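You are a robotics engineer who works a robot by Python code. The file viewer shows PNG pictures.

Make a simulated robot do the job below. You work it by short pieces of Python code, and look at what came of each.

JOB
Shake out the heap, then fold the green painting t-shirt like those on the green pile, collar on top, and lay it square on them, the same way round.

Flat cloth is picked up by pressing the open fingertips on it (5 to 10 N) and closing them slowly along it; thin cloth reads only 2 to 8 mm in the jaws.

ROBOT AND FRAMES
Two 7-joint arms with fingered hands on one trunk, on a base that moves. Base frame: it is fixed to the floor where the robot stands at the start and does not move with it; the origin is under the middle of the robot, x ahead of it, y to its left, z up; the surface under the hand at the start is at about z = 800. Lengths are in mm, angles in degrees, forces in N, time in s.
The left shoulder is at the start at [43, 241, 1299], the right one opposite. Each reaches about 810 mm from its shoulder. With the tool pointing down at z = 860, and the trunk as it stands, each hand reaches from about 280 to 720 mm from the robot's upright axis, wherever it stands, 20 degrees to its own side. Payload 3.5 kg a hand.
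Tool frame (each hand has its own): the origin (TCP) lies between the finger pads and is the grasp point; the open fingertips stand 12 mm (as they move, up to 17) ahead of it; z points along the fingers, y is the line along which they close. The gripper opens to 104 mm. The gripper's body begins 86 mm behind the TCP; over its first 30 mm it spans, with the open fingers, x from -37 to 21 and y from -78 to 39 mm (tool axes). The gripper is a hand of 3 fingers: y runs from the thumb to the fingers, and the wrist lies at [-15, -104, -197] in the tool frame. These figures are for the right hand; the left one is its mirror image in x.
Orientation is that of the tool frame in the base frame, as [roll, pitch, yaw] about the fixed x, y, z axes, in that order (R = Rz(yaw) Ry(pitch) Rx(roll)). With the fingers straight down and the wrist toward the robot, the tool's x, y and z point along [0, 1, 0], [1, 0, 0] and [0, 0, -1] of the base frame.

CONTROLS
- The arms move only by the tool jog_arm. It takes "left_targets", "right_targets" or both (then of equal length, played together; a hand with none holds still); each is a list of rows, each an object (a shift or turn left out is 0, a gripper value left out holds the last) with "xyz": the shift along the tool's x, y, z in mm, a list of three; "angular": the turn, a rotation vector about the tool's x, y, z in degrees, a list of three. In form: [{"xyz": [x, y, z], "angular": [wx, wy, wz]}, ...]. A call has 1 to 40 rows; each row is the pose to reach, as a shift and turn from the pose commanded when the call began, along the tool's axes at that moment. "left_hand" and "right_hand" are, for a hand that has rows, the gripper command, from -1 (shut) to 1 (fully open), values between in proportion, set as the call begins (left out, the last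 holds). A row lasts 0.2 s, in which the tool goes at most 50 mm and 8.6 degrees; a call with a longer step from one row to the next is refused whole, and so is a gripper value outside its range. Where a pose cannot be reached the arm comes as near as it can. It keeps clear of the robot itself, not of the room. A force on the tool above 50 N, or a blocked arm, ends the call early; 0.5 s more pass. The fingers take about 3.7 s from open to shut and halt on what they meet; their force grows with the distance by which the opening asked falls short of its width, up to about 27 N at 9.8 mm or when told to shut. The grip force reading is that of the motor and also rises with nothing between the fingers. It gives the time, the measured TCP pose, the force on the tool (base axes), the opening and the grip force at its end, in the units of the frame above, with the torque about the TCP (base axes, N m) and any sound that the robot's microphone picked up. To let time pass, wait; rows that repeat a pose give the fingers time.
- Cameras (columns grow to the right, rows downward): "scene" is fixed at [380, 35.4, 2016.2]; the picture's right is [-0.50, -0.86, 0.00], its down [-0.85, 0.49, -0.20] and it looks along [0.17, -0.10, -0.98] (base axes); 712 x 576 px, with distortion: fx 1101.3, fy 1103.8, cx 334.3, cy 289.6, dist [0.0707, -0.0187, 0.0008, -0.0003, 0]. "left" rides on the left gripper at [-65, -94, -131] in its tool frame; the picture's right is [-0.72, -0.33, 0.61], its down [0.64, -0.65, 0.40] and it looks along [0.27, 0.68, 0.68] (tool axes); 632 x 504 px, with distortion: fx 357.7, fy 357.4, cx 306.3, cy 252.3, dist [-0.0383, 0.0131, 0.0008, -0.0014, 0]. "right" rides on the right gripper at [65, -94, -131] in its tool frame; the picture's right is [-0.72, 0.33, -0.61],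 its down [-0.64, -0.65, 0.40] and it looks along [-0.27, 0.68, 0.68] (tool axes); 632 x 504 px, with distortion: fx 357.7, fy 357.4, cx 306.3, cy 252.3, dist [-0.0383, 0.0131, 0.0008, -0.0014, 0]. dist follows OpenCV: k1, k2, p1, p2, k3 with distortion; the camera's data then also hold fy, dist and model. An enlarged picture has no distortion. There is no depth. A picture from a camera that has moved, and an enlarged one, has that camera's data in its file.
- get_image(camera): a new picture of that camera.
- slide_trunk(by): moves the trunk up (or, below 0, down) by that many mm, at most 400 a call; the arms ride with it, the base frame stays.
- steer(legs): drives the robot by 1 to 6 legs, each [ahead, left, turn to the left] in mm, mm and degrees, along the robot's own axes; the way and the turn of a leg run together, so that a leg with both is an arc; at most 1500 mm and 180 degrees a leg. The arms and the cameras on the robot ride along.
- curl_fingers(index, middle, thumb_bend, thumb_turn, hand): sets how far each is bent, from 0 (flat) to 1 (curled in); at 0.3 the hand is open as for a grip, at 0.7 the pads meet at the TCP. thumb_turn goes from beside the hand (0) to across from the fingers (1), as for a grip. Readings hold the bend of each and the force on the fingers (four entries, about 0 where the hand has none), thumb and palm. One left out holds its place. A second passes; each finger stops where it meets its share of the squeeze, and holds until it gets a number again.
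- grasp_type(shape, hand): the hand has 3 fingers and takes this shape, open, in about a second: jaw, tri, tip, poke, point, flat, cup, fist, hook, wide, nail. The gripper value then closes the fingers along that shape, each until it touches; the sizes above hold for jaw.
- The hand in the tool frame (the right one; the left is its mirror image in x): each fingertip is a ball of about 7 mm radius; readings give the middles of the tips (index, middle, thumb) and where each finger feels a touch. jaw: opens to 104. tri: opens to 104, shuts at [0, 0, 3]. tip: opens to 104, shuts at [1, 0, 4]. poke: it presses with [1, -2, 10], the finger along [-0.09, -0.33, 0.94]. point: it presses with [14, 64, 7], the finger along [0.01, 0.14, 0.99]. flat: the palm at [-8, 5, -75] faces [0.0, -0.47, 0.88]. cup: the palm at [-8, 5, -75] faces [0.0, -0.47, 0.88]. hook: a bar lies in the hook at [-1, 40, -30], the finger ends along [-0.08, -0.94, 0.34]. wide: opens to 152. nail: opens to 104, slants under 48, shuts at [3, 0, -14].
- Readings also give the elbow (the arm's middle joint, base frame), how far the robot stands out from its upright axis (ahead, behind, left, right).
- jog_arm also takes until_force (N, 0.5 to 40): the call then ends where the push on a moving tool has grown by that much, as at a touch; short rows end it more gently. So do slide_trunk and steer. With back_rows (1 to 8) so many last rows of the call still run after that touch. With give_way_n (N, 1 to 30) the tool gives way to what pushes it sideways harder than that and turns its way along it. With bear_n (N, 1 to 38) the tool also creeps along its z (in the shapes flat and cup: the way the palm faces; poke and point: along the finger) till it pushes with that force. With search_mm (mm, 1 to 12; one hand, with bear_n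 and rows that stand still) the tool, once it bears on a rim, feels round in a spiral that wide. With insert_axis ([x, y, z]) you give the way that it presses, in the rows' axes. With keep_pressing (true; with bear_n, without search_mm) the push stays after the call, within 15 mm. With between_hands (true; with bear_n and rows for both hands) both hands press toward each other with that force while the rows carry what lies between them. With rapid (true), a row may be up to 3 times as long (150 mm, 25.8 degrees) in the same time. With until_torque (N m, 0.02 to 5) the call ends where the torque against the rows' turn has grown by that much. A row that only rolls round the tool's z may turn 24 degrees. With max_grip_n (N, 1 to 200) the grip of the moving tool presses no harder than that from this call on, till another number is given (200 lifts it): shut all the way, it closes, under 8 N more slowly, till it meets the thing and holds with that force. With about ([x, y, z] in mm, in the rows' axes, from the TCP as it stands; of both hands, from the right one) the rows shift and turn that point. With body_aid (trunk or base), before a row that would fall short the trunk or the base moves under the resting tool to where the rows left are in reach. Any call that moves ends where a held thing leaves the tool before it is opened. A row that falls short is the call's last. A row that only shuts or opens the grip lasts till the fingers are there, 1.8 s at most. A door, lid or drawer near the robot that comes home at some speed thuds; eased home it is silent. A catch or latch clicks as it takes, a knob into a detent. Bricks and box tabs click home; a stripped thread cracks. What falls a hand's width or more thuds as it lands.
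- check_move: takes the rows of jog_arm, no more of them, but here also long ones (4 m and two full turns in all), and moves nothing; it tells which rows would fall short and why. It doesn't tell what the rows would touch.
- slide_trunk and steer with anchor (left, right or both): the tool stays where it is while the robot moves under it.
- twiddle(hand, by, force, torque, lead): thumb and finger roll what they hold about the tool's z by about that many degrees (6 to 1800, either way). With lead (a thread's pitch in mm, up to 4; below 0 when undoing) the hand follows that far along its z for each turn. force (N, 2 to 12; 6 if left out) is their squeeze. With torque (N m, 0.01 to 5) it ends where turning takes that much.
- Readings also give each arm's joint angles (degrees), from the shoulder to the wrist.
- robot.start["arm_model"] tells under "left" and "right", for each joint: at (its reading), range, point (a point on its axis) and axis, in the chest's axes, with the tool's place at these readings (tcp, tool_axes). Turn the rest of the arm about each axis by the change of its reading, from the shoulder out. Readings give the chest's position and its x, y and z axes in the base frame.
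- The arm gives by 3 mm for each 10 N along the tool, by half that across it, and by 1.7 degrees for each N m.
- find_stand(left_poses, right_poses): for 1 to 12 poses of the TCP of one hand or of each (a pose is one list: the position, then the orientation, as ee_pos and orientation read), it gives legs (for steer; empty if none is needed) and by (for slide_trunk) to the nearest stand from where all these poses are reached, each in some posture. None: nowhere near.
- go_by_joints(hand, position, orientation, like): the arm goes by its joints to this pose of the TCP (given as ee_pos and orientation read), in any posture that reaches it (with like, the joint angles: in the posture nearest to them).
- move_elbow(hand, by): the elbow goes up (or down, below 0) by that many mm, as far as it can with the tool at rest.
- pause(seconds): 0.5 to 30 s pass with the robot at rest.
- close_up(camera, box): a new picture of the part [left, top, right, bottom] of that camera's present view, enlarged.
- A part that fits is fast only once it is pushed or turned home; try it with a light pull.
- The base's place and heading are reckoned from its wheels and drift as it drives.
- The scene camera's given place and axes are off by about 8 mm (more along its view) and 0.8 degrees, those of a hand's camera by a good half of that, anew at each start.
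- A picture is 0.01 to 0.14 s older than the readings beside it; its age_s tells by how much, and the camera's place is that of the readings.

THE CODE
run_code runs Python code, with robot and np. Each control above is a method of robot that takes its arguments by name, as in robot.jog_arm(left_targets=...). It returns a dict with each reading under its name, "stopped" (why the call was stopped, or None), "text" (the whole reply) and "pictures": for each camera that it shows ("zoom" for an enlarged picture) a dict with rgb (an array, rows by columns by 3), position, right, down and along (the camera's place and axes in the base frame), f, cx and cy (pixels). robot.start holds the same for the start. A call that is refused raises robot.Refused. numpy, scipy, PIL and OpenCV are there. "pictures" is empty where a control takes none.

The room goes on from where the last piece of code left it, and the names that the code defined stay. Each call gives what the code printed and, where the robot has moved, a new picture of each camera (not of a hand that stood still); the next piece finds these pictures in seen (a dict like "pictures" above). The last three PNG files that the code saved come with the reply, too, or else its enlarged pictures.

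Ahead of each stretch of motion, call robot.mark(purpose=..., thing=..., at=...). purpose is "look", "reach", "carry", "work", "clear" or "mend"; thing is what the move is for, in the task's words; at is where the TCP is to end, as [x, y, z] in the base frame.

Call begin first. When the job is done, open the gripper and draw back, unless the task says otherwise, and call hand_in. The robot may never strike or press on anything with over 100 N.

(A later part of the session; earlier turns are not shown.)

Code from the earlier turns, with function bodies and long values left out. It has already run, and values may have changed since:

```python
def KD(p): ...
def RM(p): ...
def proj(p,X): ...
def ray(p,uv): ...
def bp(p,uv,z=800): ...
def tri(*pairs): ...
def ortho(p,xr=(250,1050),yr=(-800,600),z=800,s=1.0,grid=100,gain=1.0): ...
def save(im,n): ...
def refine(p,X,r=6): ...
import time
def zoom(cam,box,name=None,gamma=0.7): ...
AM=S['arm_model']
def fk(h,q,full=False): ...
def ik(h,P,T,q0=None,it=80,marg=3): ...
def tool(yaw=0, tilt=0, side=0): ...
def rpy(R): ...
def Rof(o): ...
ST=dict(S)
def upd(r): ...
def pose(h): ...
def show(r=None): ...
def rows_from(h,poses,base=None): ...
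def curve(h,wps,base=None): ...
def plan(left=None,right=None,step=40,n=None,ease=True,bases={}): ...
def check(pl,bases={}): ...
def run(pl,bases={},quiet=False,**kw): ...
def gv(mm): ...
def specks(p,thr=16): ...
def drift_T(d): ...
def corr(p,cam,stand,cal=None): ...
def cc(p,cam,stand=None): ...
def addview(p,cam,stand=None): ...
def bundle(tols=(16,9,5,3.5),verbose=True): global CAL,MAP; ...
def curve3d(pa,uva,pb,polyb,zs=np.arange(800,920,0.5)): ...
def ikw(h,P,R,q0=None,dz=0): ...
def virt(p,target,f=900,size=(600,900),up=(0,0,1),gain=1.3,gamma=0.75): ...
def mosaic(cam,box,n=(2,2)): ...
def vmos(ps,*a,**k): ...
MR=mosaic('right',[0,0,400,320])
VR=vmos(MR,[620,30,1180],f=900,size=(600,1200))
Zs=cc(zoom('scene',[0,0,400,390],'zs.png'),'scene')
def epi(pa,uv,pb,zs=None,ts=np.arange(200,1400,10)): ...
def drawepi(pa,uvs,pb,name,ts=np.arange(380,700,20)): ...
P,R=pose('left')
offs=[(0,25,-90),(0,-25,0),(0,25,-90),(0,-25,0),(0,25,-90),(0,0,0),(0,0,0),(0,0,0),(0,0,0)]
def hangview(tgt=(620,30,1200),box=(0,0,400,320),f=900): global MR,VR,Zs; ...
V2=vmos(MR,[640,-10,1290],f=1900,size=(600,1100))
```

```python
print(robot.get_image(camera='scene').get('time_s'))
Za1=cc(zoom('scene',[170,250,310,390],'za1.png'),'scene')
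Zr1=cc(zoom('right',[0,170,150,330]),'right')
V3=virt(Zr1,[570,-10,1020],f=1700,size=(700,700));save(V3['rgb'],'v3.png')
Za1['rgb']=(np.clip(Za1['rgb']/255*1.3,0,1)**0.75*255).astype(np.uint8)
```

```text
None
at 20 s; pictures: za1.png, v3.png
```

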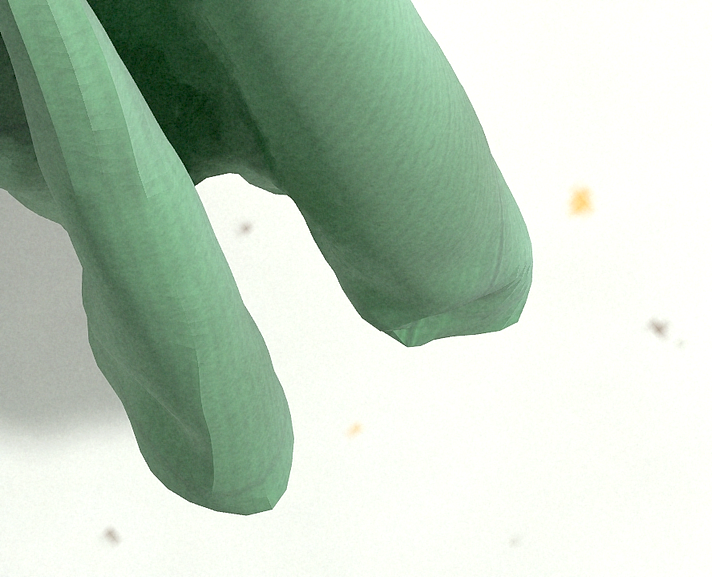

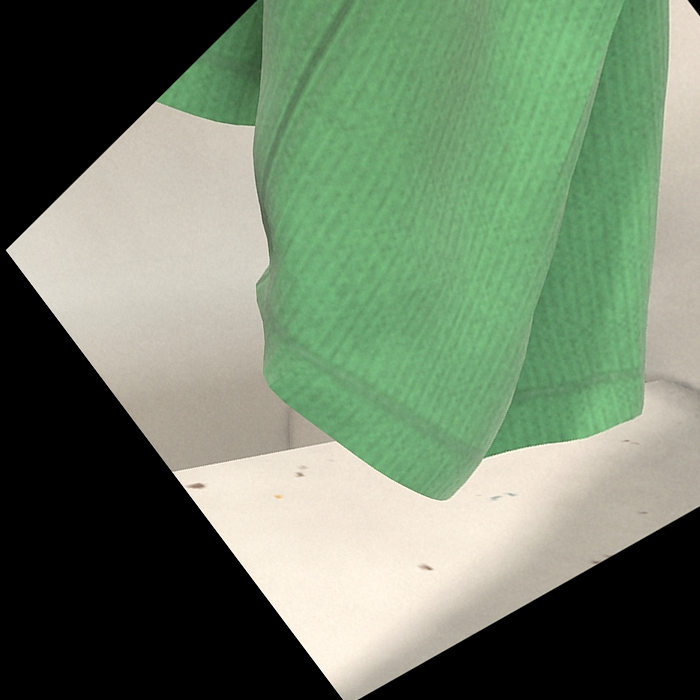

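```python
print(tri((V3,(256,288)),(Za1,(410,346))))
print(tri((V3,(265,383)),(Za1,(518,322))))
drawepi(V3,[(256,288),(265,383),(270,262),(275,170),(350,450),(445,500),(640,413)],Za1,'ep.png',ts=np.arange(360,560,5))
for z in (1015,1030,1045):
    print(z,bp(Za1,[(235,175),(292,197),(360,315),(410,346),(470,335),(518,322),(532,260),(490,150)],z)[:,:2].round(0).tolist())
```

```text
(array([ 556.3,   19.3, 1029.1]), [1.6, 1.6])
(array([ 552.1,   -4.7, 1012.2]), [1.8, 1.8])
1015 [[614.0, 35.0], [603.0, 26.0], [572.0, 25.0], [560.0, 19.0], [556.0, 6.0], [553.0, -5.0], [564.0, -14.0], [591.0, -18.0]]
1030 [[611.0, 35.0], [600.0, 26.0], [569.0, 25.0], [558.0, 19.0], [553.0, 6.0], [551.0, -4.0], [562.0, -14.0], [588.0, -17.0]]
1045 [[607.0, 35.0], [597.0, 26.0], [566.0, 26.0], [555.0, 19.0], [551.0, 7.0], [548.0, -4.0], [559.0, -13.0], [585.0, -17.0]]
at 20 s; pictures: ep.png
```

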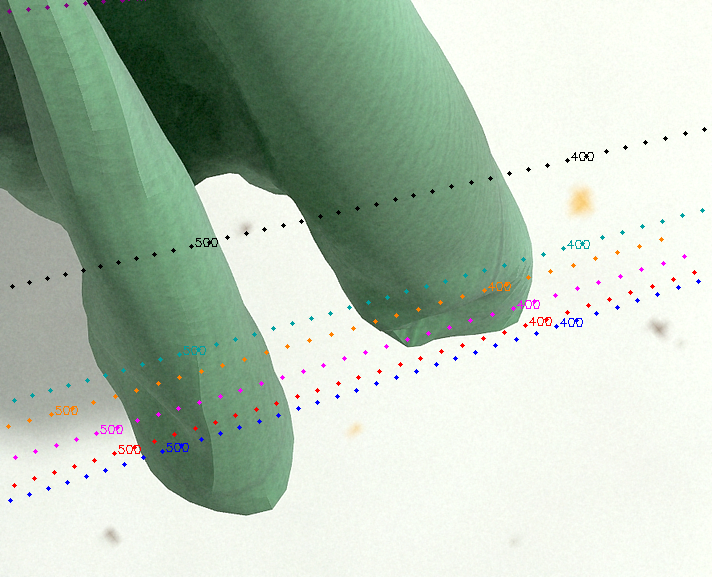

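```python
def zy(z,y):
    z=np.array(z,float);z/=np.linalg.norm(z);y=np.array(y,float);y-=z*(y@z);y/=np.linalg.norm(y);return np.array([np.cross(y,z),y,z]).T
def hd(a,e=0): a,e=np.radians([a,e]);return np.array([np.cos(a)*np.cos(e),np.sin(a)*np.cos(e),np.sin(e)])
Rr=zy(hd(62,22),hd(-28))
nose=np.array([660,97,1110.])
pre=nose-130*Rr[:,2]
pl=plan(left=[([670,180,1590],tool(30,70))],right=[(pre,Rr)],step=30)
print(len(pl['left']),pre);check(pl)
for h in pl: print(h,ikw(h,*pl[h][-1]))
print(ikw('right',nose+20*Rr[:,2],Rr))
```

```text
22 [ 603.41276108   -9.42511783 1061.30114286]
every row is in reach
left fingertips at the last pose, as now bent (base frame): [[677.0, 177.0, 1591.0], [669.0, 190.0, 1590.0], [670.0, 181.0, 1580.0]]
right fingertips at the last pose, as now bent (base frame): [[654.0, -36.0, 1068.0], [659.0, -30.0, 1053.0], [552.0, 20.0, 1062.0]]
left (array([ 106.,   14.,  -52.,   99.,   -7., -100.,   46.]), np.float64(0.0), array([ 433.,  295., 1381.]), array([ 471.,   83., 1559.]))
right (array([ 35.,  30., -87., 102.,  99.,  71.,  36.]), np.float64(0.1), array([ 401., -380., 1064.]), array([ 428., -117.,  974.]))
(array([ 41.,   8., -75.,  85., 106.,  59.,  27.]), np.float64(0.1), array([ 427., -264., 1062.]), array([ 493.,    6., 1030.]))
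at 20 s; pictures: scene
```

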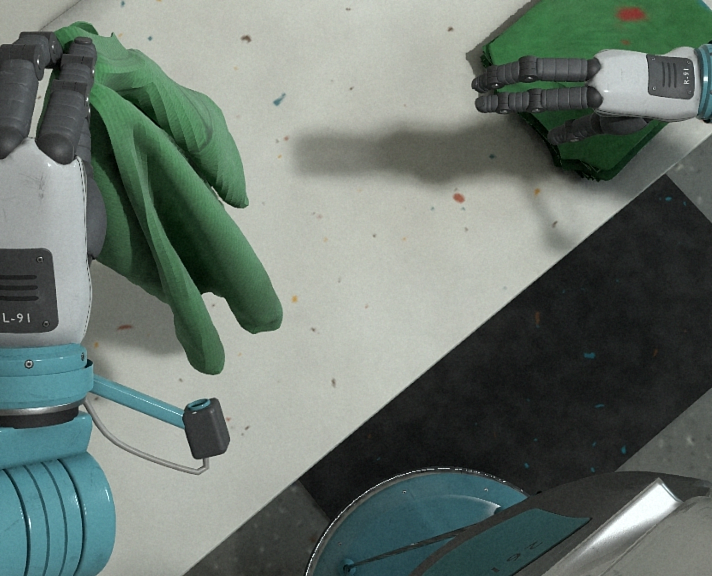

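```python
robot.mark(purpose='reach',thing='hem corner of the hanging green t-shirt',at=[665,110,1120])
r=run(pl,right_hand=gv(64))
```

```text
left at [ 670.3  179.4 1590.2] err [ 0.3 -0.6  0.2] rot err 0.3 F [-0.1, 1.3, -1.3] open 0.0 grip 26.8 q [106.8, 14.3, -52.0, 98.3, -7.0, -99.7, 46.0]
right at [ 603.8   -9.2 1060.9] err [ 0.4  0.2 -0.4] rot err 0.1 F [0.6, -1.7, 3.5] open 63.7 grip 0.0 q [32.9, 30.0, -84.7, 101.9, 98.0, 69.4, 35.4]
t 25.3 stopped None []
at 25 s; pictures: scene, right, left
```

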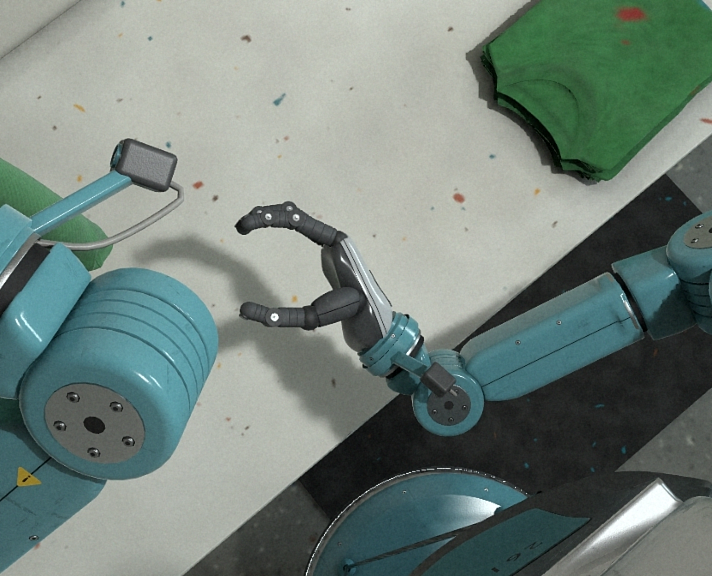

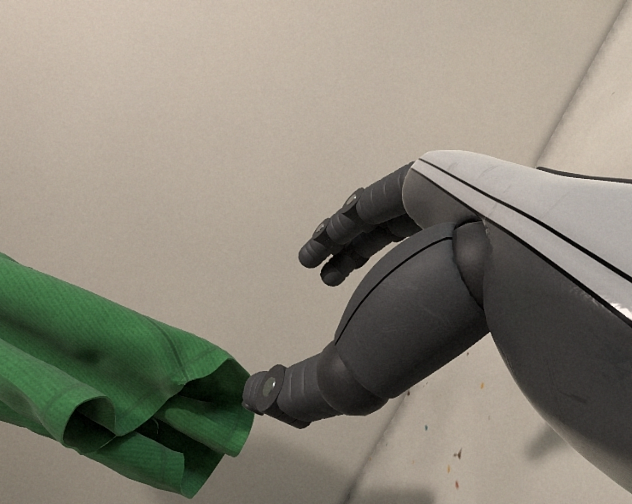

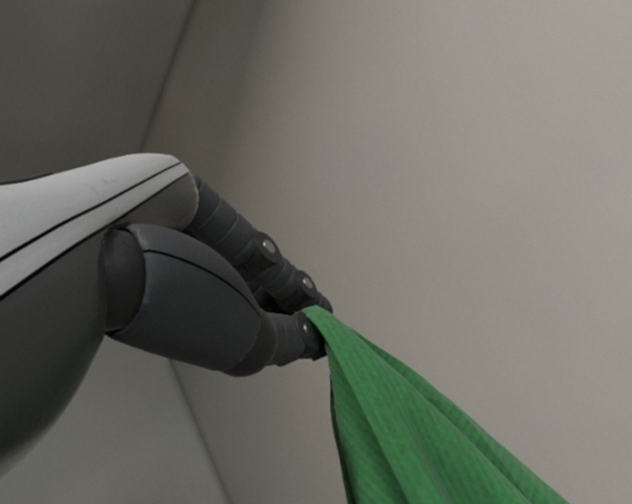

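```python
time.sleep(2)
Za1=cc(zoom('scene',[0,160,260,380],'za1.png'),'scene')
Zr1=cc(zoom('right',[0,0,632,504],'zr1.png'),'right')
```

```text
at 28 s; pictures: za1.png, zr1.png
```

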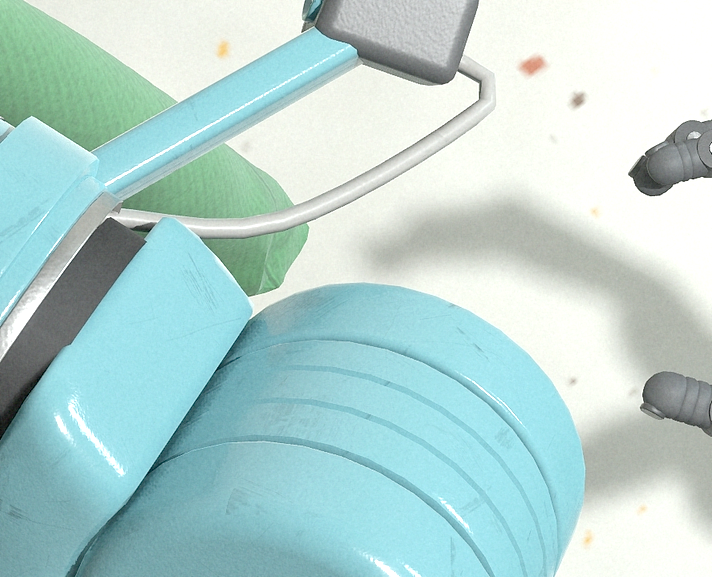

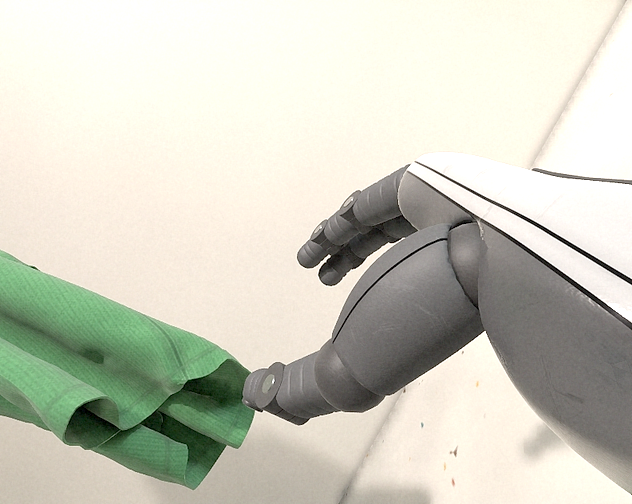

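```python
Zr2=cc(zoom('right',[110,300,270,430],'zr2.png'),'right')
Za2=cc(zoom('scene',[40,195,150,285],'za2.png'),'scene')
```

```text
at 28 s; pictures: zr2.png, za2.png
```

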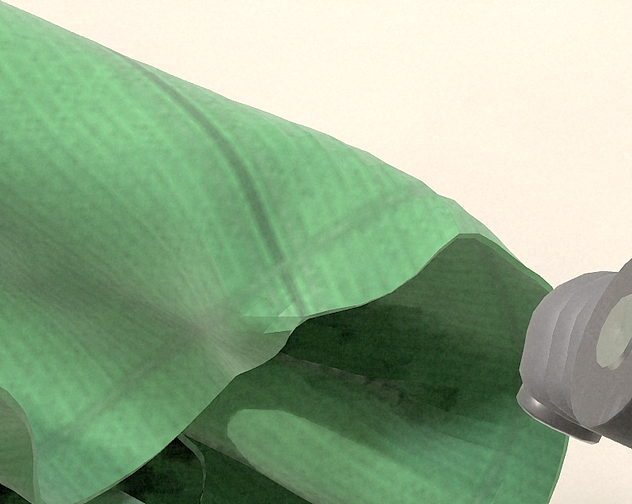

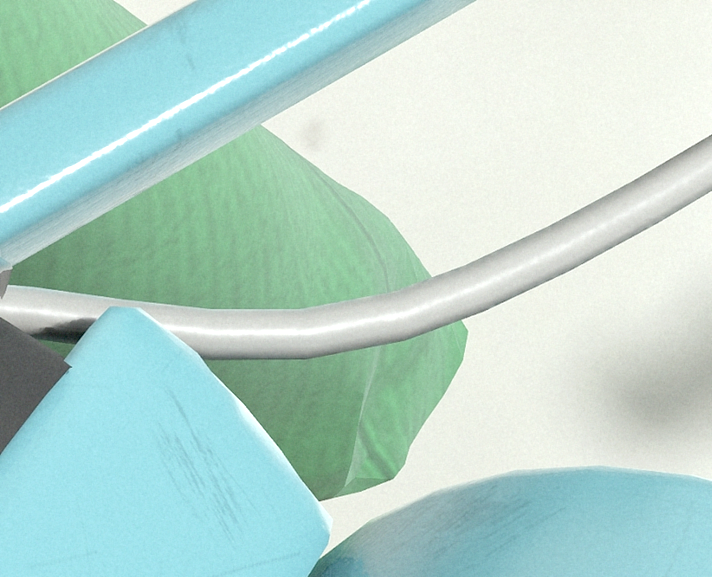

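```python
P,R=pose('right')
a=tri((Zr2,(303,319)),(Za2,(397,478)));b=tri((Zr2,(462,235)),(Za2,(466,345)))
print(a,b,(R.T@(a[0]-P)).round(1),(R.T@(b[0]-P)).round(1))
Za2['rgb']=(np.clip(Za2['rgb']/255*1.3,0,1)**0.75*255).astype(np.uint8)
drawepi(Zr2,[(303,319),(462,235),(385,295),(232,378),(560,300),(250,200),(130,60),(125,475)],Za2,'ep.png',ts=np.arange(200,400,5))
for z in (1110,):
    print(z,bp(Za2,[(325,500),(397,478),(415,440),(466,345),(430,275),(360,200),(260,125),(110,0)],z)[:,:2].round(0).tolist())
```

```text
(array([ 654.7,  106.8, 1107.2]), [0.6, 0.6]) (array([ 673.6,   90.7, 1087.8]), [0.9, 0.9]) [ -4.6  -9.7 134.4] [-20.6  14.5 122.2]
1110 [[656.0, 116.0], [654.0, 106.0], [658.0, 102.0], [666.0, 90.0], [677.0, 90.0], [691.0, 93.0], [706.0, 100.0], [731.0, 110.0]]
at 28 s; pictures: ep.png
```

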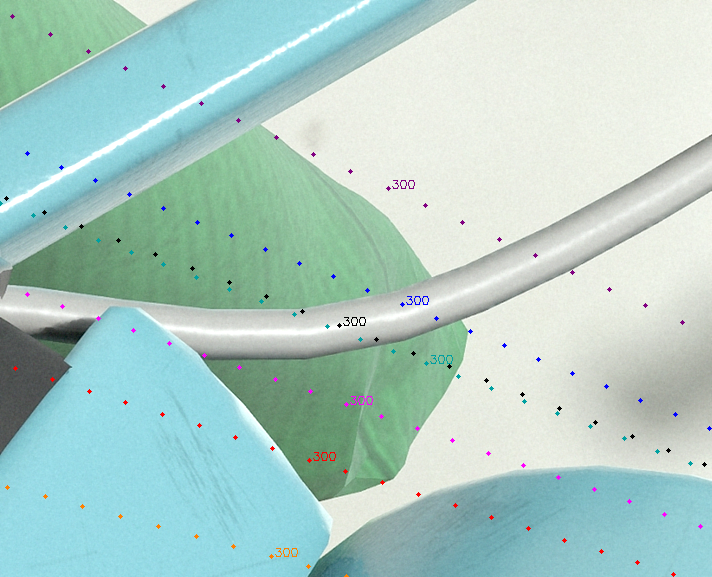

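```python
Rr2=zy(hd(50,20),[0.68,-0.60,-0.42])
G=np.array([673,110,1123.])
robot.mark(purpose='reach',thing='hem corner of the hanging green t-shirt',at=G.tolist())
pl=plan(right=[(G-65*Rr2[:,2],Rr2),(G,Rr2)],step=28)
r=check(pl)
if 'every row' in r['text']:
    r=run(pl,right_hand=gv(70))
    Zr2=cc(zoom('right',[130,170,430,440],'zr2.png'),'right')
```

```text
every row is in reach
right fingertips at the last pose, as now bent (base frame): [[706.0, 91.0, 1115.0], [704.0, 99.0, 1101.0], [642.0, 132.0, 1139.0]]
right at [ 672.5  109.8 1122.9] err [-0.5 -0.2 -0.1] rot err 0.2 F [0.5, -1.6, 3.5] open 70.3 grip 0.1 q [40.8, 5.7, -73.0, 93.4, 127.6, 67.9, 22.1]
t 29.5 stopped None []
at 30 s; pictures: scene, right, zr2.png
```

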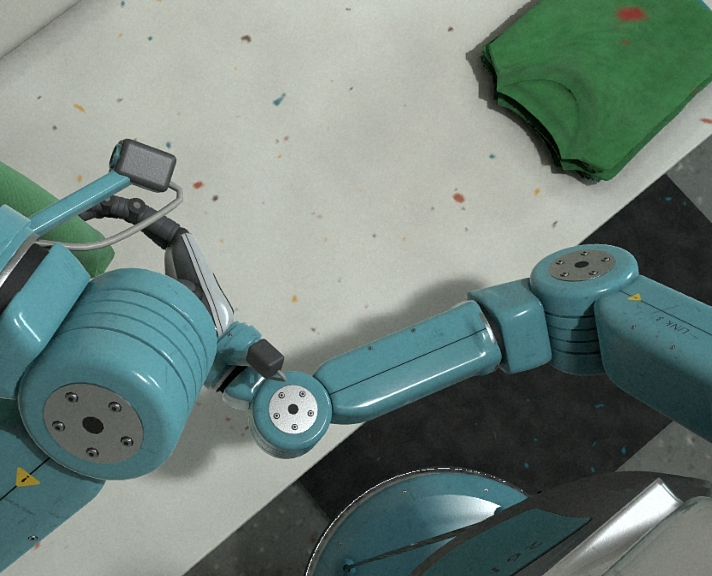

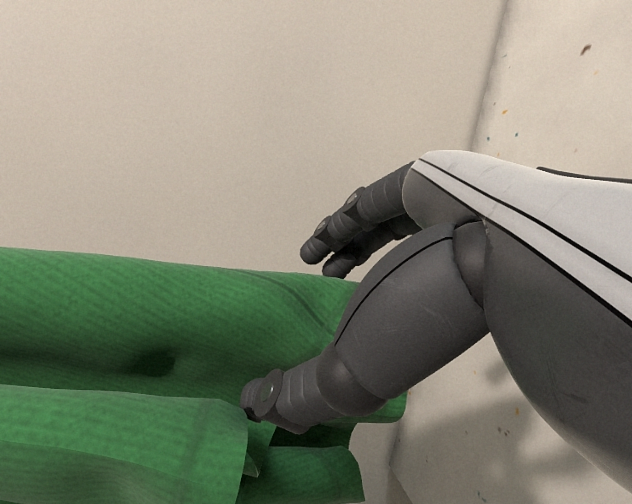

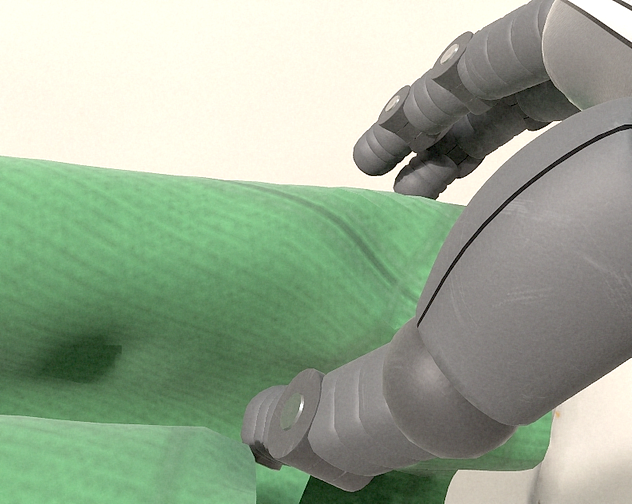

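```python
r=upd(robot.jog_arm(right_targets=[{'xyz':[0,0,8]}]*12,right_hand=-1))
print(ST['right_opening'],ST['right_finger_force'],ST['right_fingertips'],ST['right_finger forces'],r['stopped'])
Zr2=cc(zoom('right',[130,170,430,440],'zr2.png'),'right')
```

```text
0.0 9.2 [[6.1, 3.2, 4.2], [-11.1, 3.0, 6.1], [1.0, -10.6, 3.8]] [0.1, 0.0, 0.0, 0.0, 0.1, 0.0] None
at 34 s; pictures: scene, right, zr2.png
```

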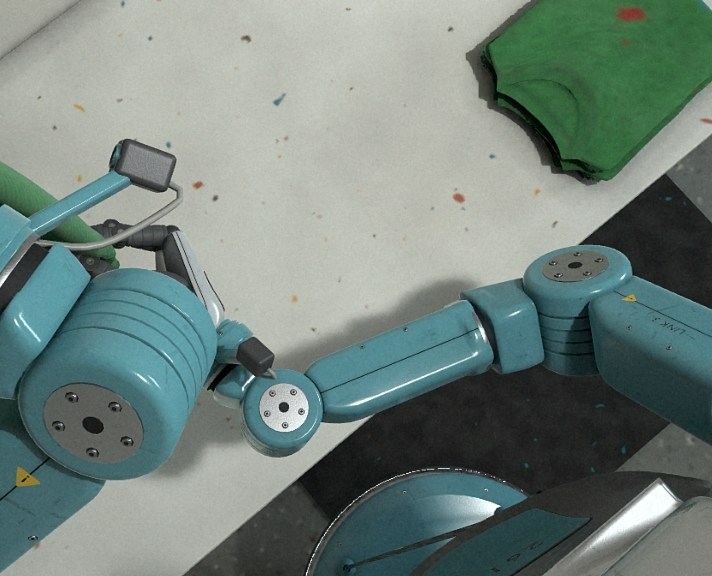

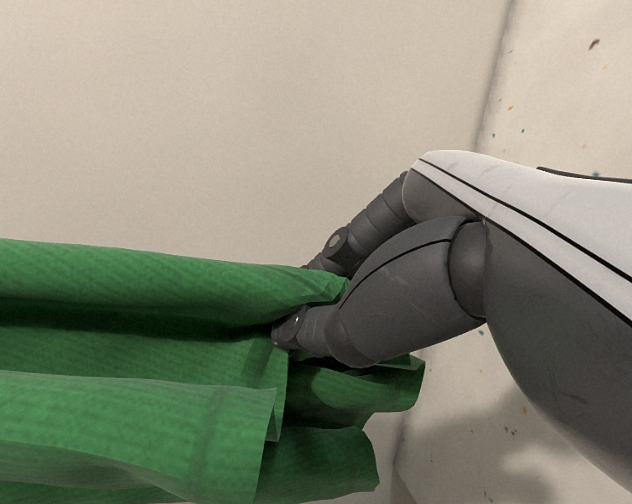

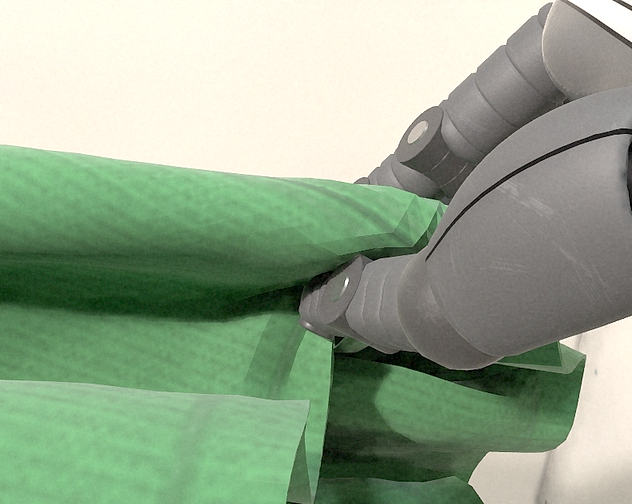

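```python
pl=plan(left=[([655,260,1470],tool(0,62)),([610,280,1300],tool(-35,55))],right=[([650,20,1270],zy(hd(58,0),[0.6,-0.37,0.5])),([625,-25,1490],tool(62,65))],step=38)
print(len(pl['left']));check(pl)
print([int(np.linalg.norm(a[0]-b[0])) for a,b in zip(pl['left'],pl['right'])])
for h in pl: print(h,ikw(h,*pl[h][-1]))
print(ikw('left',[560,290,1200],tool(-45,50)))
```

```text
20
every row is in reach
left fingertips at the last pose, as now bent (base frame): [[611.0, 273.0, 1300.0], [620.0, 286.0, 1299.0], [611.0, 283.0, 1291.0]]
right fingertips at the last pose, as now bent (base frame): [[620.0, -17.0, 1491.0], [635.0, -28.0, 1488.0], [623.0, -24.0, 1480.0]]
[458, 440, 423, 405, 388, 372, 356, 340, 325, 311, 299, 289, 283, 281, 284, 292, 305, 324, 347, 359]
left (array([ 41.,  77., -24., 116., 128., -19., -40.]), np.float64(0.3), array([ 179.,  494., 1251.]), array([ 437.,  419., 1328.]))
right (array([ 144.,   53., -114.,  118.,  161.,   11.,  -38.]), np.float64(0.1), array([ 411., -479., 1447.]), array([ 534., -229., 1479.]))
(array([-17., 102.,   1., 113.,  33.,  35.,  54.]), np.float64(0.1), array([ 159.,  494., 1350.]), array([ 416.,  455., 1247.]))
at 34 s; pictures: scene
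```

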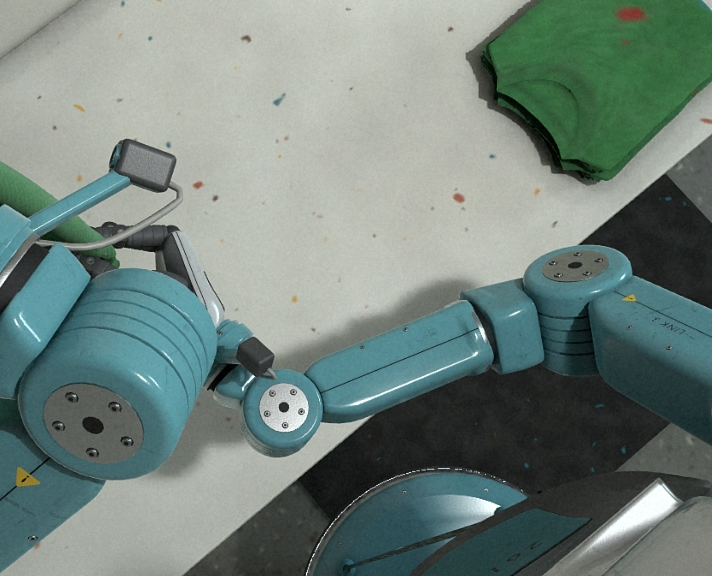

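```python
robot.mark(purpose='work',thing='hang the green t-shirt from its hem corner',at=[625,-25,1490])
r=run(pl)
```

```text
left at [ 611.4  280.5 1300.5] err [1.4 0.5 0.5] rot err 0.3 F [1.7, 0.8, -1.6] open 0.0 grip 27.1 q [34.8, 72.0, -15.2, 115.3, 118.1, -23.6, -32.8]
right at [ 624.1  -23.7 1489.7] err [-0.9  1.3 -0.3] rot err 0.3 F [-1.0, -1.7, 0.7] open 0.0 grip 27.2 q [144.2, 53.0, -113.9, 117.9, 161.5, 11.0, -38.8]
t 38.8 stopped None []
at 39 s; pictures: scene, right, left
```

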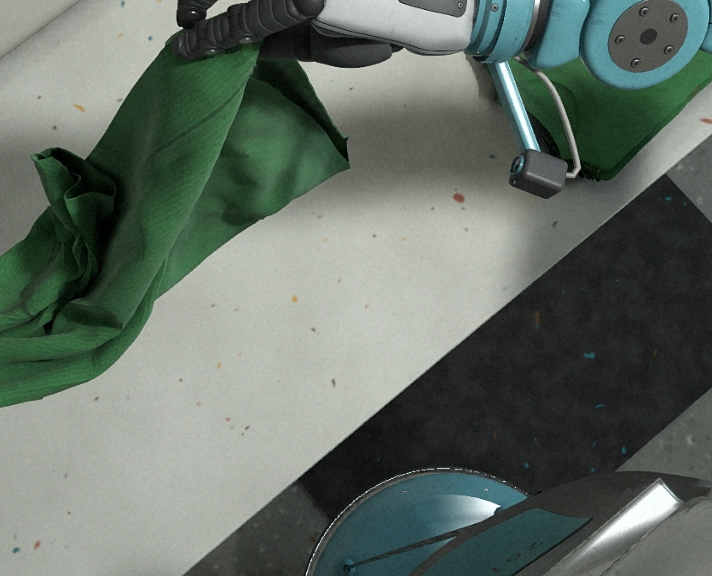

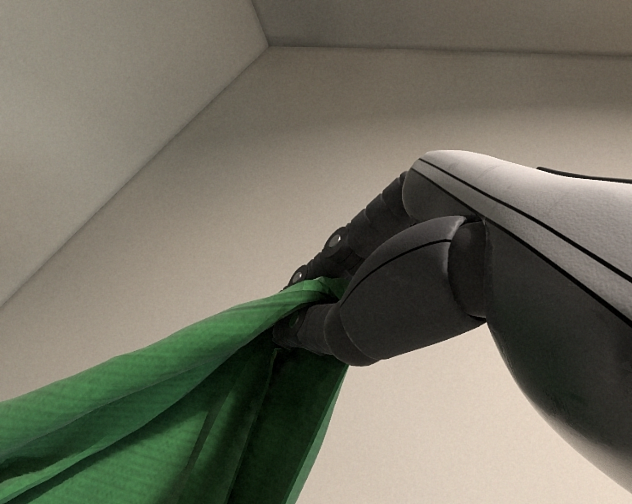

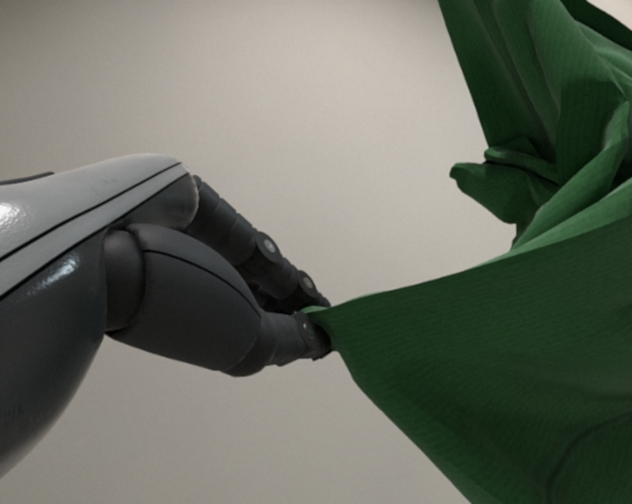

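```python
robot.mark(purpose='clear',thing='collar of the green t-shirt',at=[560,280,1190])
pl=plan(left=[([605,255,1240],tool(-40,52)),([560,280,1190],tool(-42,50))],step=20)
check(pl)
r=run(pl,left_hand=gv(70))
```

```text
every row is in reach
left fingertips at the last pose, as now bent (base frame): [[559.0, 272.0, 1189.0], [569.0, 285.0, 1188.0], [559.0, 283.0, 1180.0]]
left at [ 560.   280.2 1189.6] err [-0.   0.2 -0.4] rot err 0.4 F [1.8, 0.7, -1.4] open 71.0 grip 0.1 q [1.2, 65.4, 7.1, 117.0, 131.2, -33.5, -58.4]
t 41.7 stopped None []
at 42 s; pictures: scene, left
```

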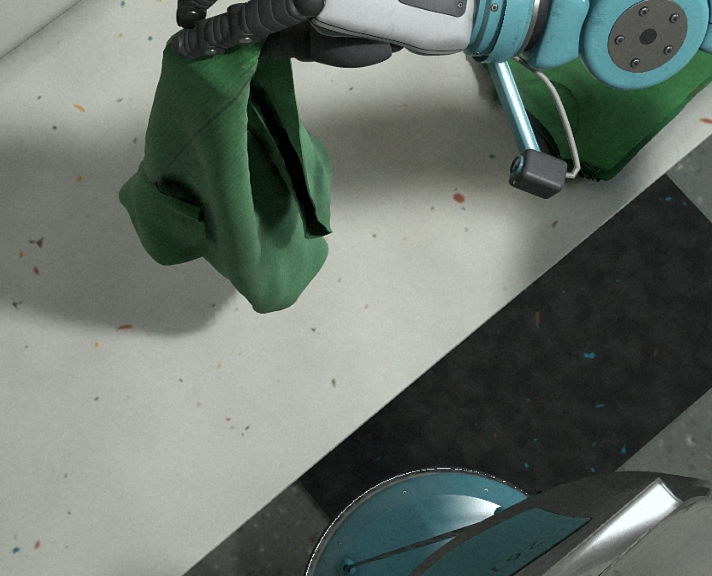

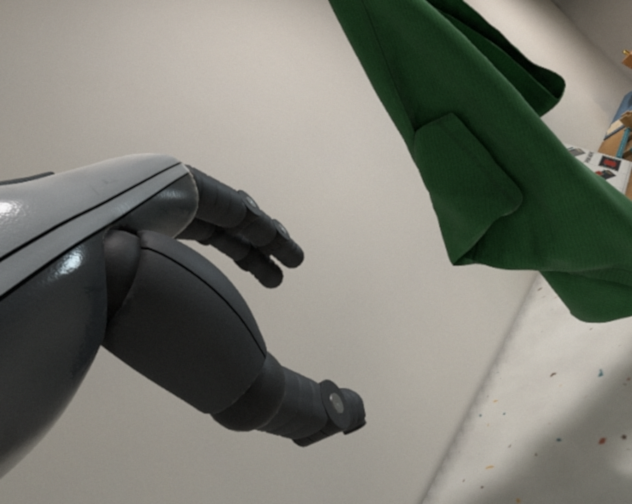

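```python
time.sleep(2)
ML=mosaic('left',[300,0,632,340]);VL=vmos(ML,[620,-20,1170],f=1000,size=(600,1200),gain=1.8);save(VL['rgb'],'vl.png')
Zs=cc(zoom('scene',[90,0,400,330],'zs.png'),'scene')
Zr=cc(zoom('right',[0,200,400,504],'zr.png'),'right')
```

```text
at 47 s; pictures: vl.png, zs.png, zr.png
```

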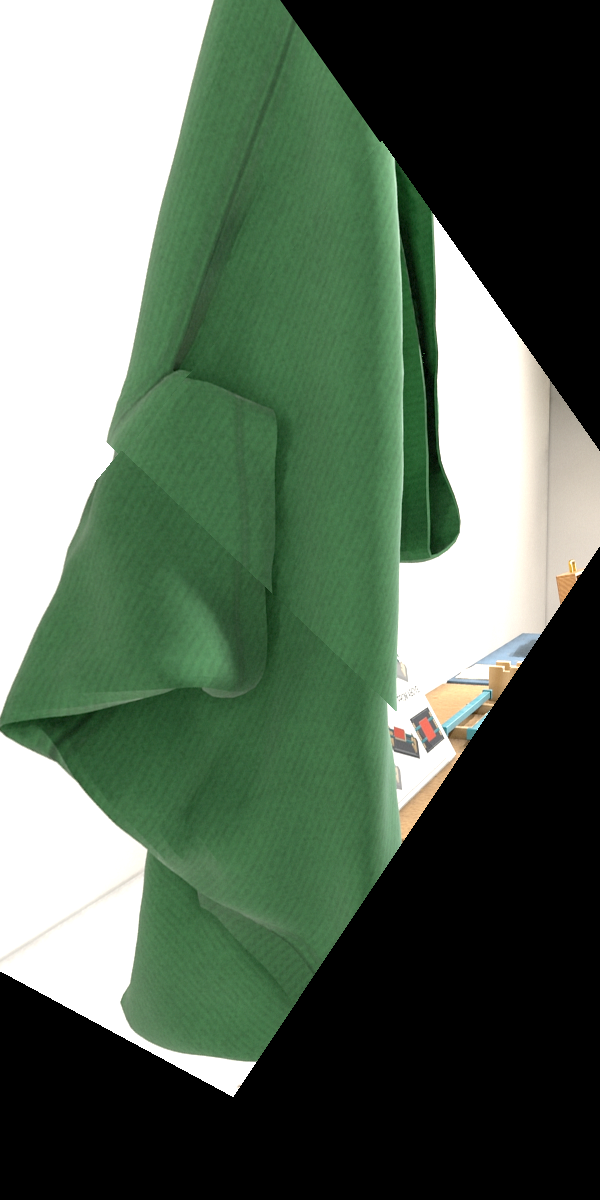

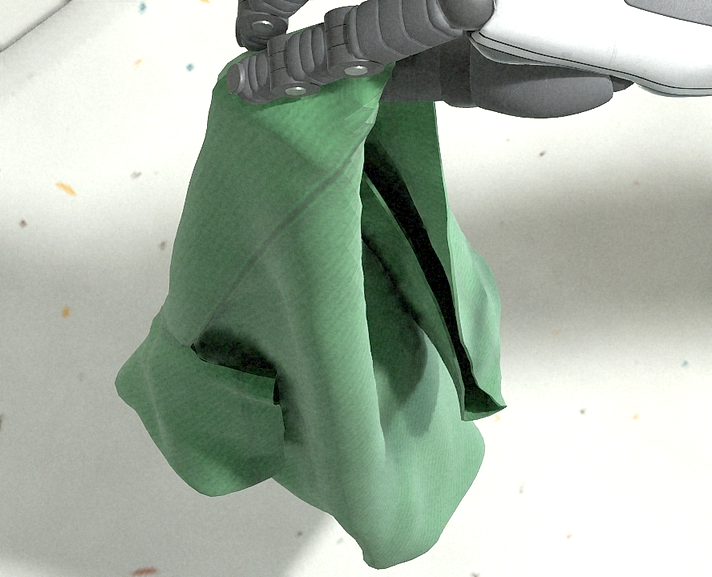

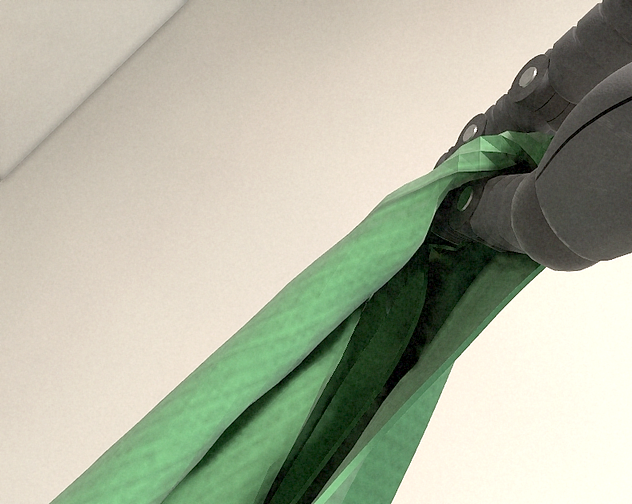

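```python
Zl=cc(zoom('left',[480,30,600,140]),'left');V3=virt(Zl,[540,-40,1215],f=2600,size=(600,700),gain=2.5);save(V3['rgb'],'v3.png')
Zs2=cc(zoom('scene',[260,160,380,260],'zs2.png'),'scene')
print(tri((VL,(445,555)),(Zs,(485,415))))
```

```text
(array([ 571.3,  -59.2, 1188.7]), [0.0, 0.0])
at 49 s; pictures: v3.png, zs2.png
```

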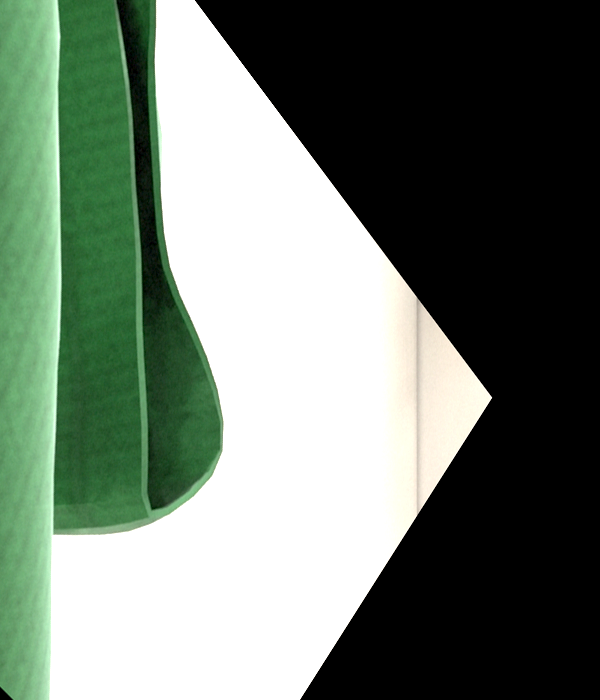

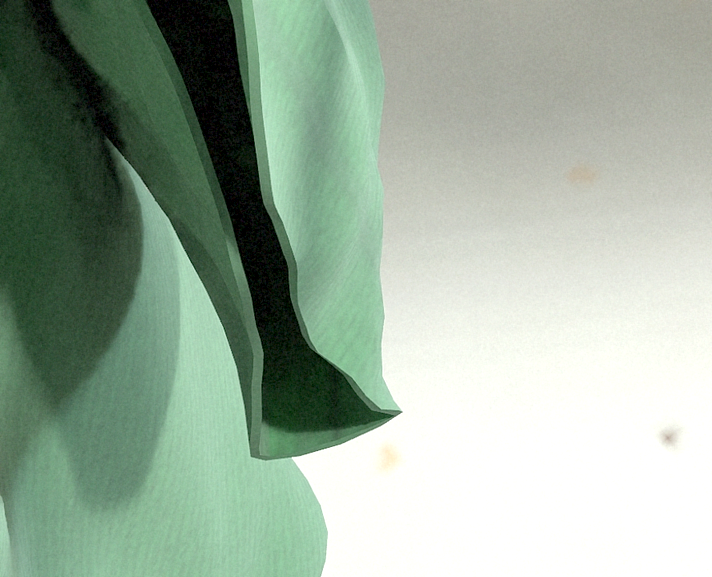

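```python
Rl=zy(hd(-60,0),hd(30))
cn=np.array([638,-17,1195.])
pl=plan(left=[(cn-125*Rl[:,2],Rl)],right=[([700,-30,1490],tool(17,65))],step=26)
print(len(pl['left']));check(pl)
def simq(h,pp):
    q=ST[h+'_joint angles']
    for p in pp: o=ikw(h,*p,q0=q);q=o[0]
    return o
for h in pl: print(h,simq(h,pl[h]))
print(simq('left',pl['left']+[(cn+20*Rl[:,2],Rl)]))
```

```text
22
right hand would fall short: row 10, 11, 12, 13, 14, 15, 16, 17, 18, 19, 20, 21, 22 (row 10: joint 1, 5 at its end (1 is at the shoulder); short by 5.0 mm and 4.0 degrees; another posture of the arm reaches the last pose; with body_aid the robot looks for a place from which the rows are in reach)
left fingertips at the last pose, as now bent (base frame): [[614.0, 109.0, 1200.0], [613.0, 108.0, 1183.0], [539.0, 67.0, 1195.0]]
right fingertips at the last pose, as now bent (base frame): [[702.0, -24.0, 1490.0], [706.0, -40.0, 1489.0], [699.0, -31.0, 1482.0]]
left (array([ 34.,  54., -55., 139., 161.,  40., -19.]), np.float64(0.3), array([ 234.,  441., 1138.]), array([ 386.,  210., 1179.]))
right (array([ 167.,   35., -144.,  114.,  161.,   30.,  -26.]), np.float64(94.3), array([ 359., -419., 1538.]), array([ 537., -208., 1492.]))
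(array([ 50.,  25., -68., 120., 160.,  51., -24.]), np.float64(0.0), array([ 352.,  333., 1109.]), array([ 459.,   84., 1180.]))
at 50 s; pictures: scene
```

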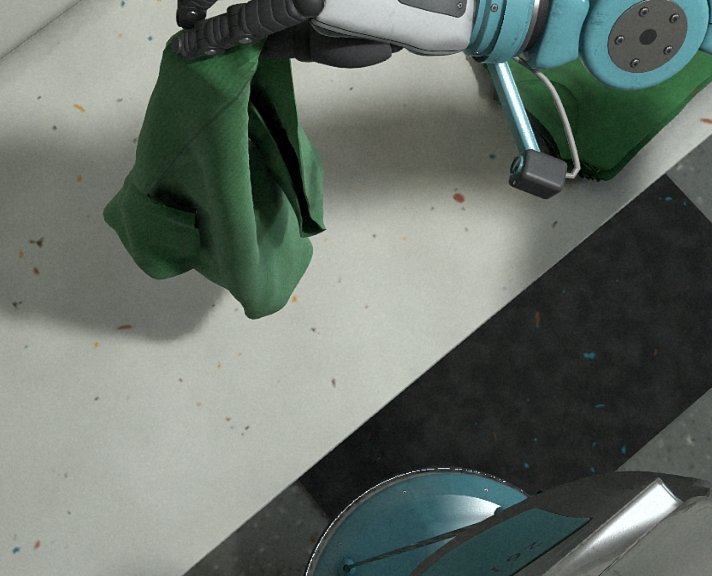

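```python
def fkw(h,q):
    C=np.array(ST['chest position']);CA=np.array(ST['chest axes']).T
    p,t=fk(h,q);u,s,vt=np.linalg.svd(CA@t);return CA@p+C,u@vt
def sols(h,P,R,n=40,dz=0,seed=0):
    rg=np.array(AM[h]['range']);rs=np.random.RandomState(seed);out=[]
    for i in range(n):
        q0=rg.mean(1)+(rs.rand(7)-.5)*(rg[:,1]-rg[:,0])*0.7
        o=ikw(h,P,R,q0,dz)
        if o[1]<1: out.append(o)
    out.sort(key=lambda o:(np.sign(o[0][5]),o[2][2]));return out
for o in sols('right',[700,-30,1490],tool(17,65),25): print(o)
print()
for o in sols('left',cn+20*Rl[:,2],Rl,25): print(o)
```

```text
(array([ 68., -20., -12., 117., -16., -81.,   1.]), np.float64(0.2), array([ 482., -128., 1199.]), array([ 491., -109., 1479.]))
(array([ 68., -20., -12., 117., -16., -81.,   1.]), np.float64(0.3), array([ 482., -128., 1199.]), array([ 491., -110., 1479.]))
(array([ 68., -20., -12., 117., -16., -81.,   2.]), np.float64(0.0), array([ 482., -129., 1200.]), array([ 491., -110., 1479.]))
(array([ 68., -19., -12., 117., -15., -81.,   3.]), np.float64(0.3), array([ 484., -132., 1200.]), array([ 491., -110., 1479.]))
(array([ 68., -20., -12., 117., -16., -81.,   1.]), np.float64(0.1), array([ 482., -128., 1200.]), array([ 491., -109., 1479.]))
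(array([ 68., -20., -12., 117., -16., -81.,   1.]), np.float64(0.1), array([ 482., -128., 1200.]), array([ 491., -110., 1479.]))
(array([ 69., -13., -16., 117., -13., -83.,   9.]), np.float64(0.0), array([ 499., -158., 1203.]), array([ 491., -109., 1479.]))
(array([ 73.,  -2., -24., 117.,  -8., -85.,  21.]), np.float64(0.3), array([ 522., -207., 1218.]), array([ 491., -109., 1478.]))
(array([ 73.,  -2., -24., 117.,  -7., -85.,  21.]), np.float64(0.0), array([ 522., -207., 1218.]), array([ 491., -109., 1479.]))
(array([ 74.,  -0., -25., 117.,  -6., -85.,  23.]), np.float64(0.3), array([ 525., -217., 1222.]), array([ 491., -110., 1479.]))
(array([ 84.,  15., -39., 117.,   3., -86.,  43.]), np.float64(0.0), array([ 540., -290., 1270.]), array([ 491., -110., 1479.]))
(array([ 86.,  17., -41., 117.,   4., -86.,  46.]), np.float64(0.2), array([ 540., -299., 1278.]), array([ 491., -110., 1479.]))
(array([ 91.,  22., -48., 117.,   7., -85.,  53.]), np.float64(0.0), array([ 538., -322., 1303.]), array([ 491., -110., 1479.]))
(array([ 118.,   34.,  -80.,  117., -161.,   78.,  -99.]), np.float64(0.3), array([ 500., -381., 1411.]), array([ 491., -110., 1479.]))

(array([ 12., -13., -25., 120.,   8., -44.,  76.]), np.float64(0.0), array([ 238.,  128., 1014.]), array([ 459.,   84., 1180.]))
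(array([ 21.,   3., -36., 120.,  -3., -43., 104.]), np.float64(0.2), array([ 270.,  211., 1017.]), array([ 459.,   84., 1180.]))
(array([ 10., -18., -22., 120.,  11., -45.,  68.]), np.float64(0.1), array([ 231.,  105., 1019.]), array([ 459.,   84., 1180.]))
(array([  9., -19., -22., 120.,  11., -45.,  67.]), np.float64(0.0), array([ 230.,  100., 1020.]), array([ 459.,   84., 1180.]))
(array([  9., -19., -21., 120.,  12., -45.,  66.]), np.float64(0.1), array([ 229.,   97., 1021.]), array([ 459.,   84., 1180.]))
(array([  9., -20., -21., 120.,  12., -45.,  64.]), np.float64(0.1), array([ 228.,   93., 1022.]), array([ 459.,   84., 1180.]))
(array([  9., -20., -21., 120.,  12., -45.,  64.]), np.float64(0.1), array([ 228.,   93., 1022.]), array([ 459.,   84., 1180.]))
(array([  9., -20., -21., 120.,  12., -45.,  64.]), np.float64(0.4), array([ 228.,   93., 1022.]), array([ 459.,   84., 1180.]))
(array([  9., -20., -21., 120.,  12., -45.,  64.]), np.float64(0.2), array([ 228.,   93., 1022.]), array([ 459.,   84., 1180.]))
(array([  9., -20., -21., 120.,  12., -45.,  64.]), np.float64(0.1), array([ 228.,   93., 1022.]), array([ 459.,   84., 1180.]))
(array([ 27.,  10., -43., 120.,  -9., -44., 119.]), np.float64(0.0), array([ 291.,  252., 1032.]), array([ 459.,   84., 1180.]))
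(array([ 33.,  16., -50., 120., -13., -46., 131.]), np.float64(0.0), array([ 309.,  281., 1050.]), array([ 459.,   84., 1180.]))
(array([  82.,   28., -102.,  120.,  -23.,  -63., -169.]), np.float64(0.1), array([ 409.,  354., 1236.]), array([ 459.,   84., 1180.]))
(array([  82.,   28., -102.,  120.,  -23.,  -63., -169.]), np.float64(0.0), array([ 410.,  354., 1236.]), array([ 459.,   84., 1180.]))
(array([ 46.,  24., -64., 120., 161.,  50., -28.]), np.float64(0.5), array([ 344.,  325., 1096.]), array([ 459.,   84., 1179.]))
(array([ 48.,  24., -66., 120., 161.,  50., -26.]), np.float64(0.0), array([ 347.,  329., 1102.]), array([ 459.,   84., 1180.]))
at 50 s; pictures: none, as the robot has not moved
```

```python
def simall(h,pp,q=None,dz=0,every=3):
    q=ST[h+'_joint angles'] if q is None else q;out=[]
    for i,p in enumerate(pp):
        o=ikw(h,*p,q0=q,dz=dz);q=o[0];out.append(o)
        if every and (i%every==0 or i==len(pp)-1): print('  ',i,o[0].astype(int).tolist(),o[1],o[2].astype(int).tolist())
    return out
Rl=zy(hd(-58,-10),hd(32))
pl=plan(left=[([570,190,1215],zy(hd(-50,-38),hd(40,35))),(cn-125*Rl[:,2],Rl)],right=[([660,-35,1480],tool(52,42)),([700,-30,1480],tool(17,52))],step=30)
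print(len(pl['left']));check(pl)
for h in pl: print(h);simall(h,pl[h])
print(simq('left',pl['left']+[(cn+20*Rl[:,2],Rl)]))
```

```text
20
left hand would fall short: row 16, 17, 18, 19, 20 (row 16: joint 4 at its end (1 is at the shoulder); short by 14.0 mm and 5.0 degrees; the last pose is in reach with the trunk moved by 50.0 mm; with body_aid the robot looks for a place from which the rows are in reach)
left fingertips at the last pose, as now bent (base frame): [[611.0, 105.0, 1221.0], [608.0, 107.0, 1205.0], [537.0, 62.0, 1216.0]]
right fingertips at the last pose, as now bent (base frame): [[702.0, -24.0, 1479.0], [705.0, -40.0, 1478.0], [697.0, -32.0, 1472.0]]
left
   0 [0, 67, 7, 118, 131, -30, -55] 0.0 [134, 474, 1182]
   3 [-4, 80, 3, 126, 131, -10, -37] 0.2 [131, 493, 1245]
   6 [-19, 99, 10, 134, 143, 13, -27] 0.3 [156, 496, 1335]
   9 [-23, 113, 13, 140, 160, 30, -20] 0.0 [193, 480, 1397]
   12 [-28, 125, 16, 141, 161, 37, 1] 8.9 [233, 455, 1436]
   15 [-44, 123, 31, 141, 161, 43, 10] 13.8 [265, 461, 1399]
   18 [-63, 128, 47, 141, 161, 53, 18] 16.5 [312, 450, 1360]
   19 [-63, 130, 47, 141, 161, 56, 22] 16.6 [322, 442, 1364]
right
   0 [147, 52, -116, 118, 161, 11, -37] 0.2 [407, -477, 1455]
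   3 [158, 48, -128, 115, 161, 7, -29] 0.1 [382, -465, 1489]
   6 [165, 42, -135, 112, 161, 2, -23] 0.0 [365, -447, 1516]
   9 [167, 37, -138, 106, 161, -5, -19] 2.5 [358, -428, 1534]
   12 [167, 33, -141, 103, 161, -5, -16] 18.9 [359, -409, 1544]
   15 [167, 29, -144, 103, 161, 4, -14] 51.6 [359, -394, 1551]
   18 [167, 29, -144, 102, 161, 6, -14] 94.0 [359, -394, 1551]
   19 [167, 29, -144, 102, 161, 6, -14] 100.8 [359, -394, 1551]
(array([-63., 144.,  50., 127., 161.,  45.,  30.]), np.float64(75.9), array([ 373.,  393., 1383.]), array([ 464.,  171., 1239.]))
at 50 s; pictures: scene
```

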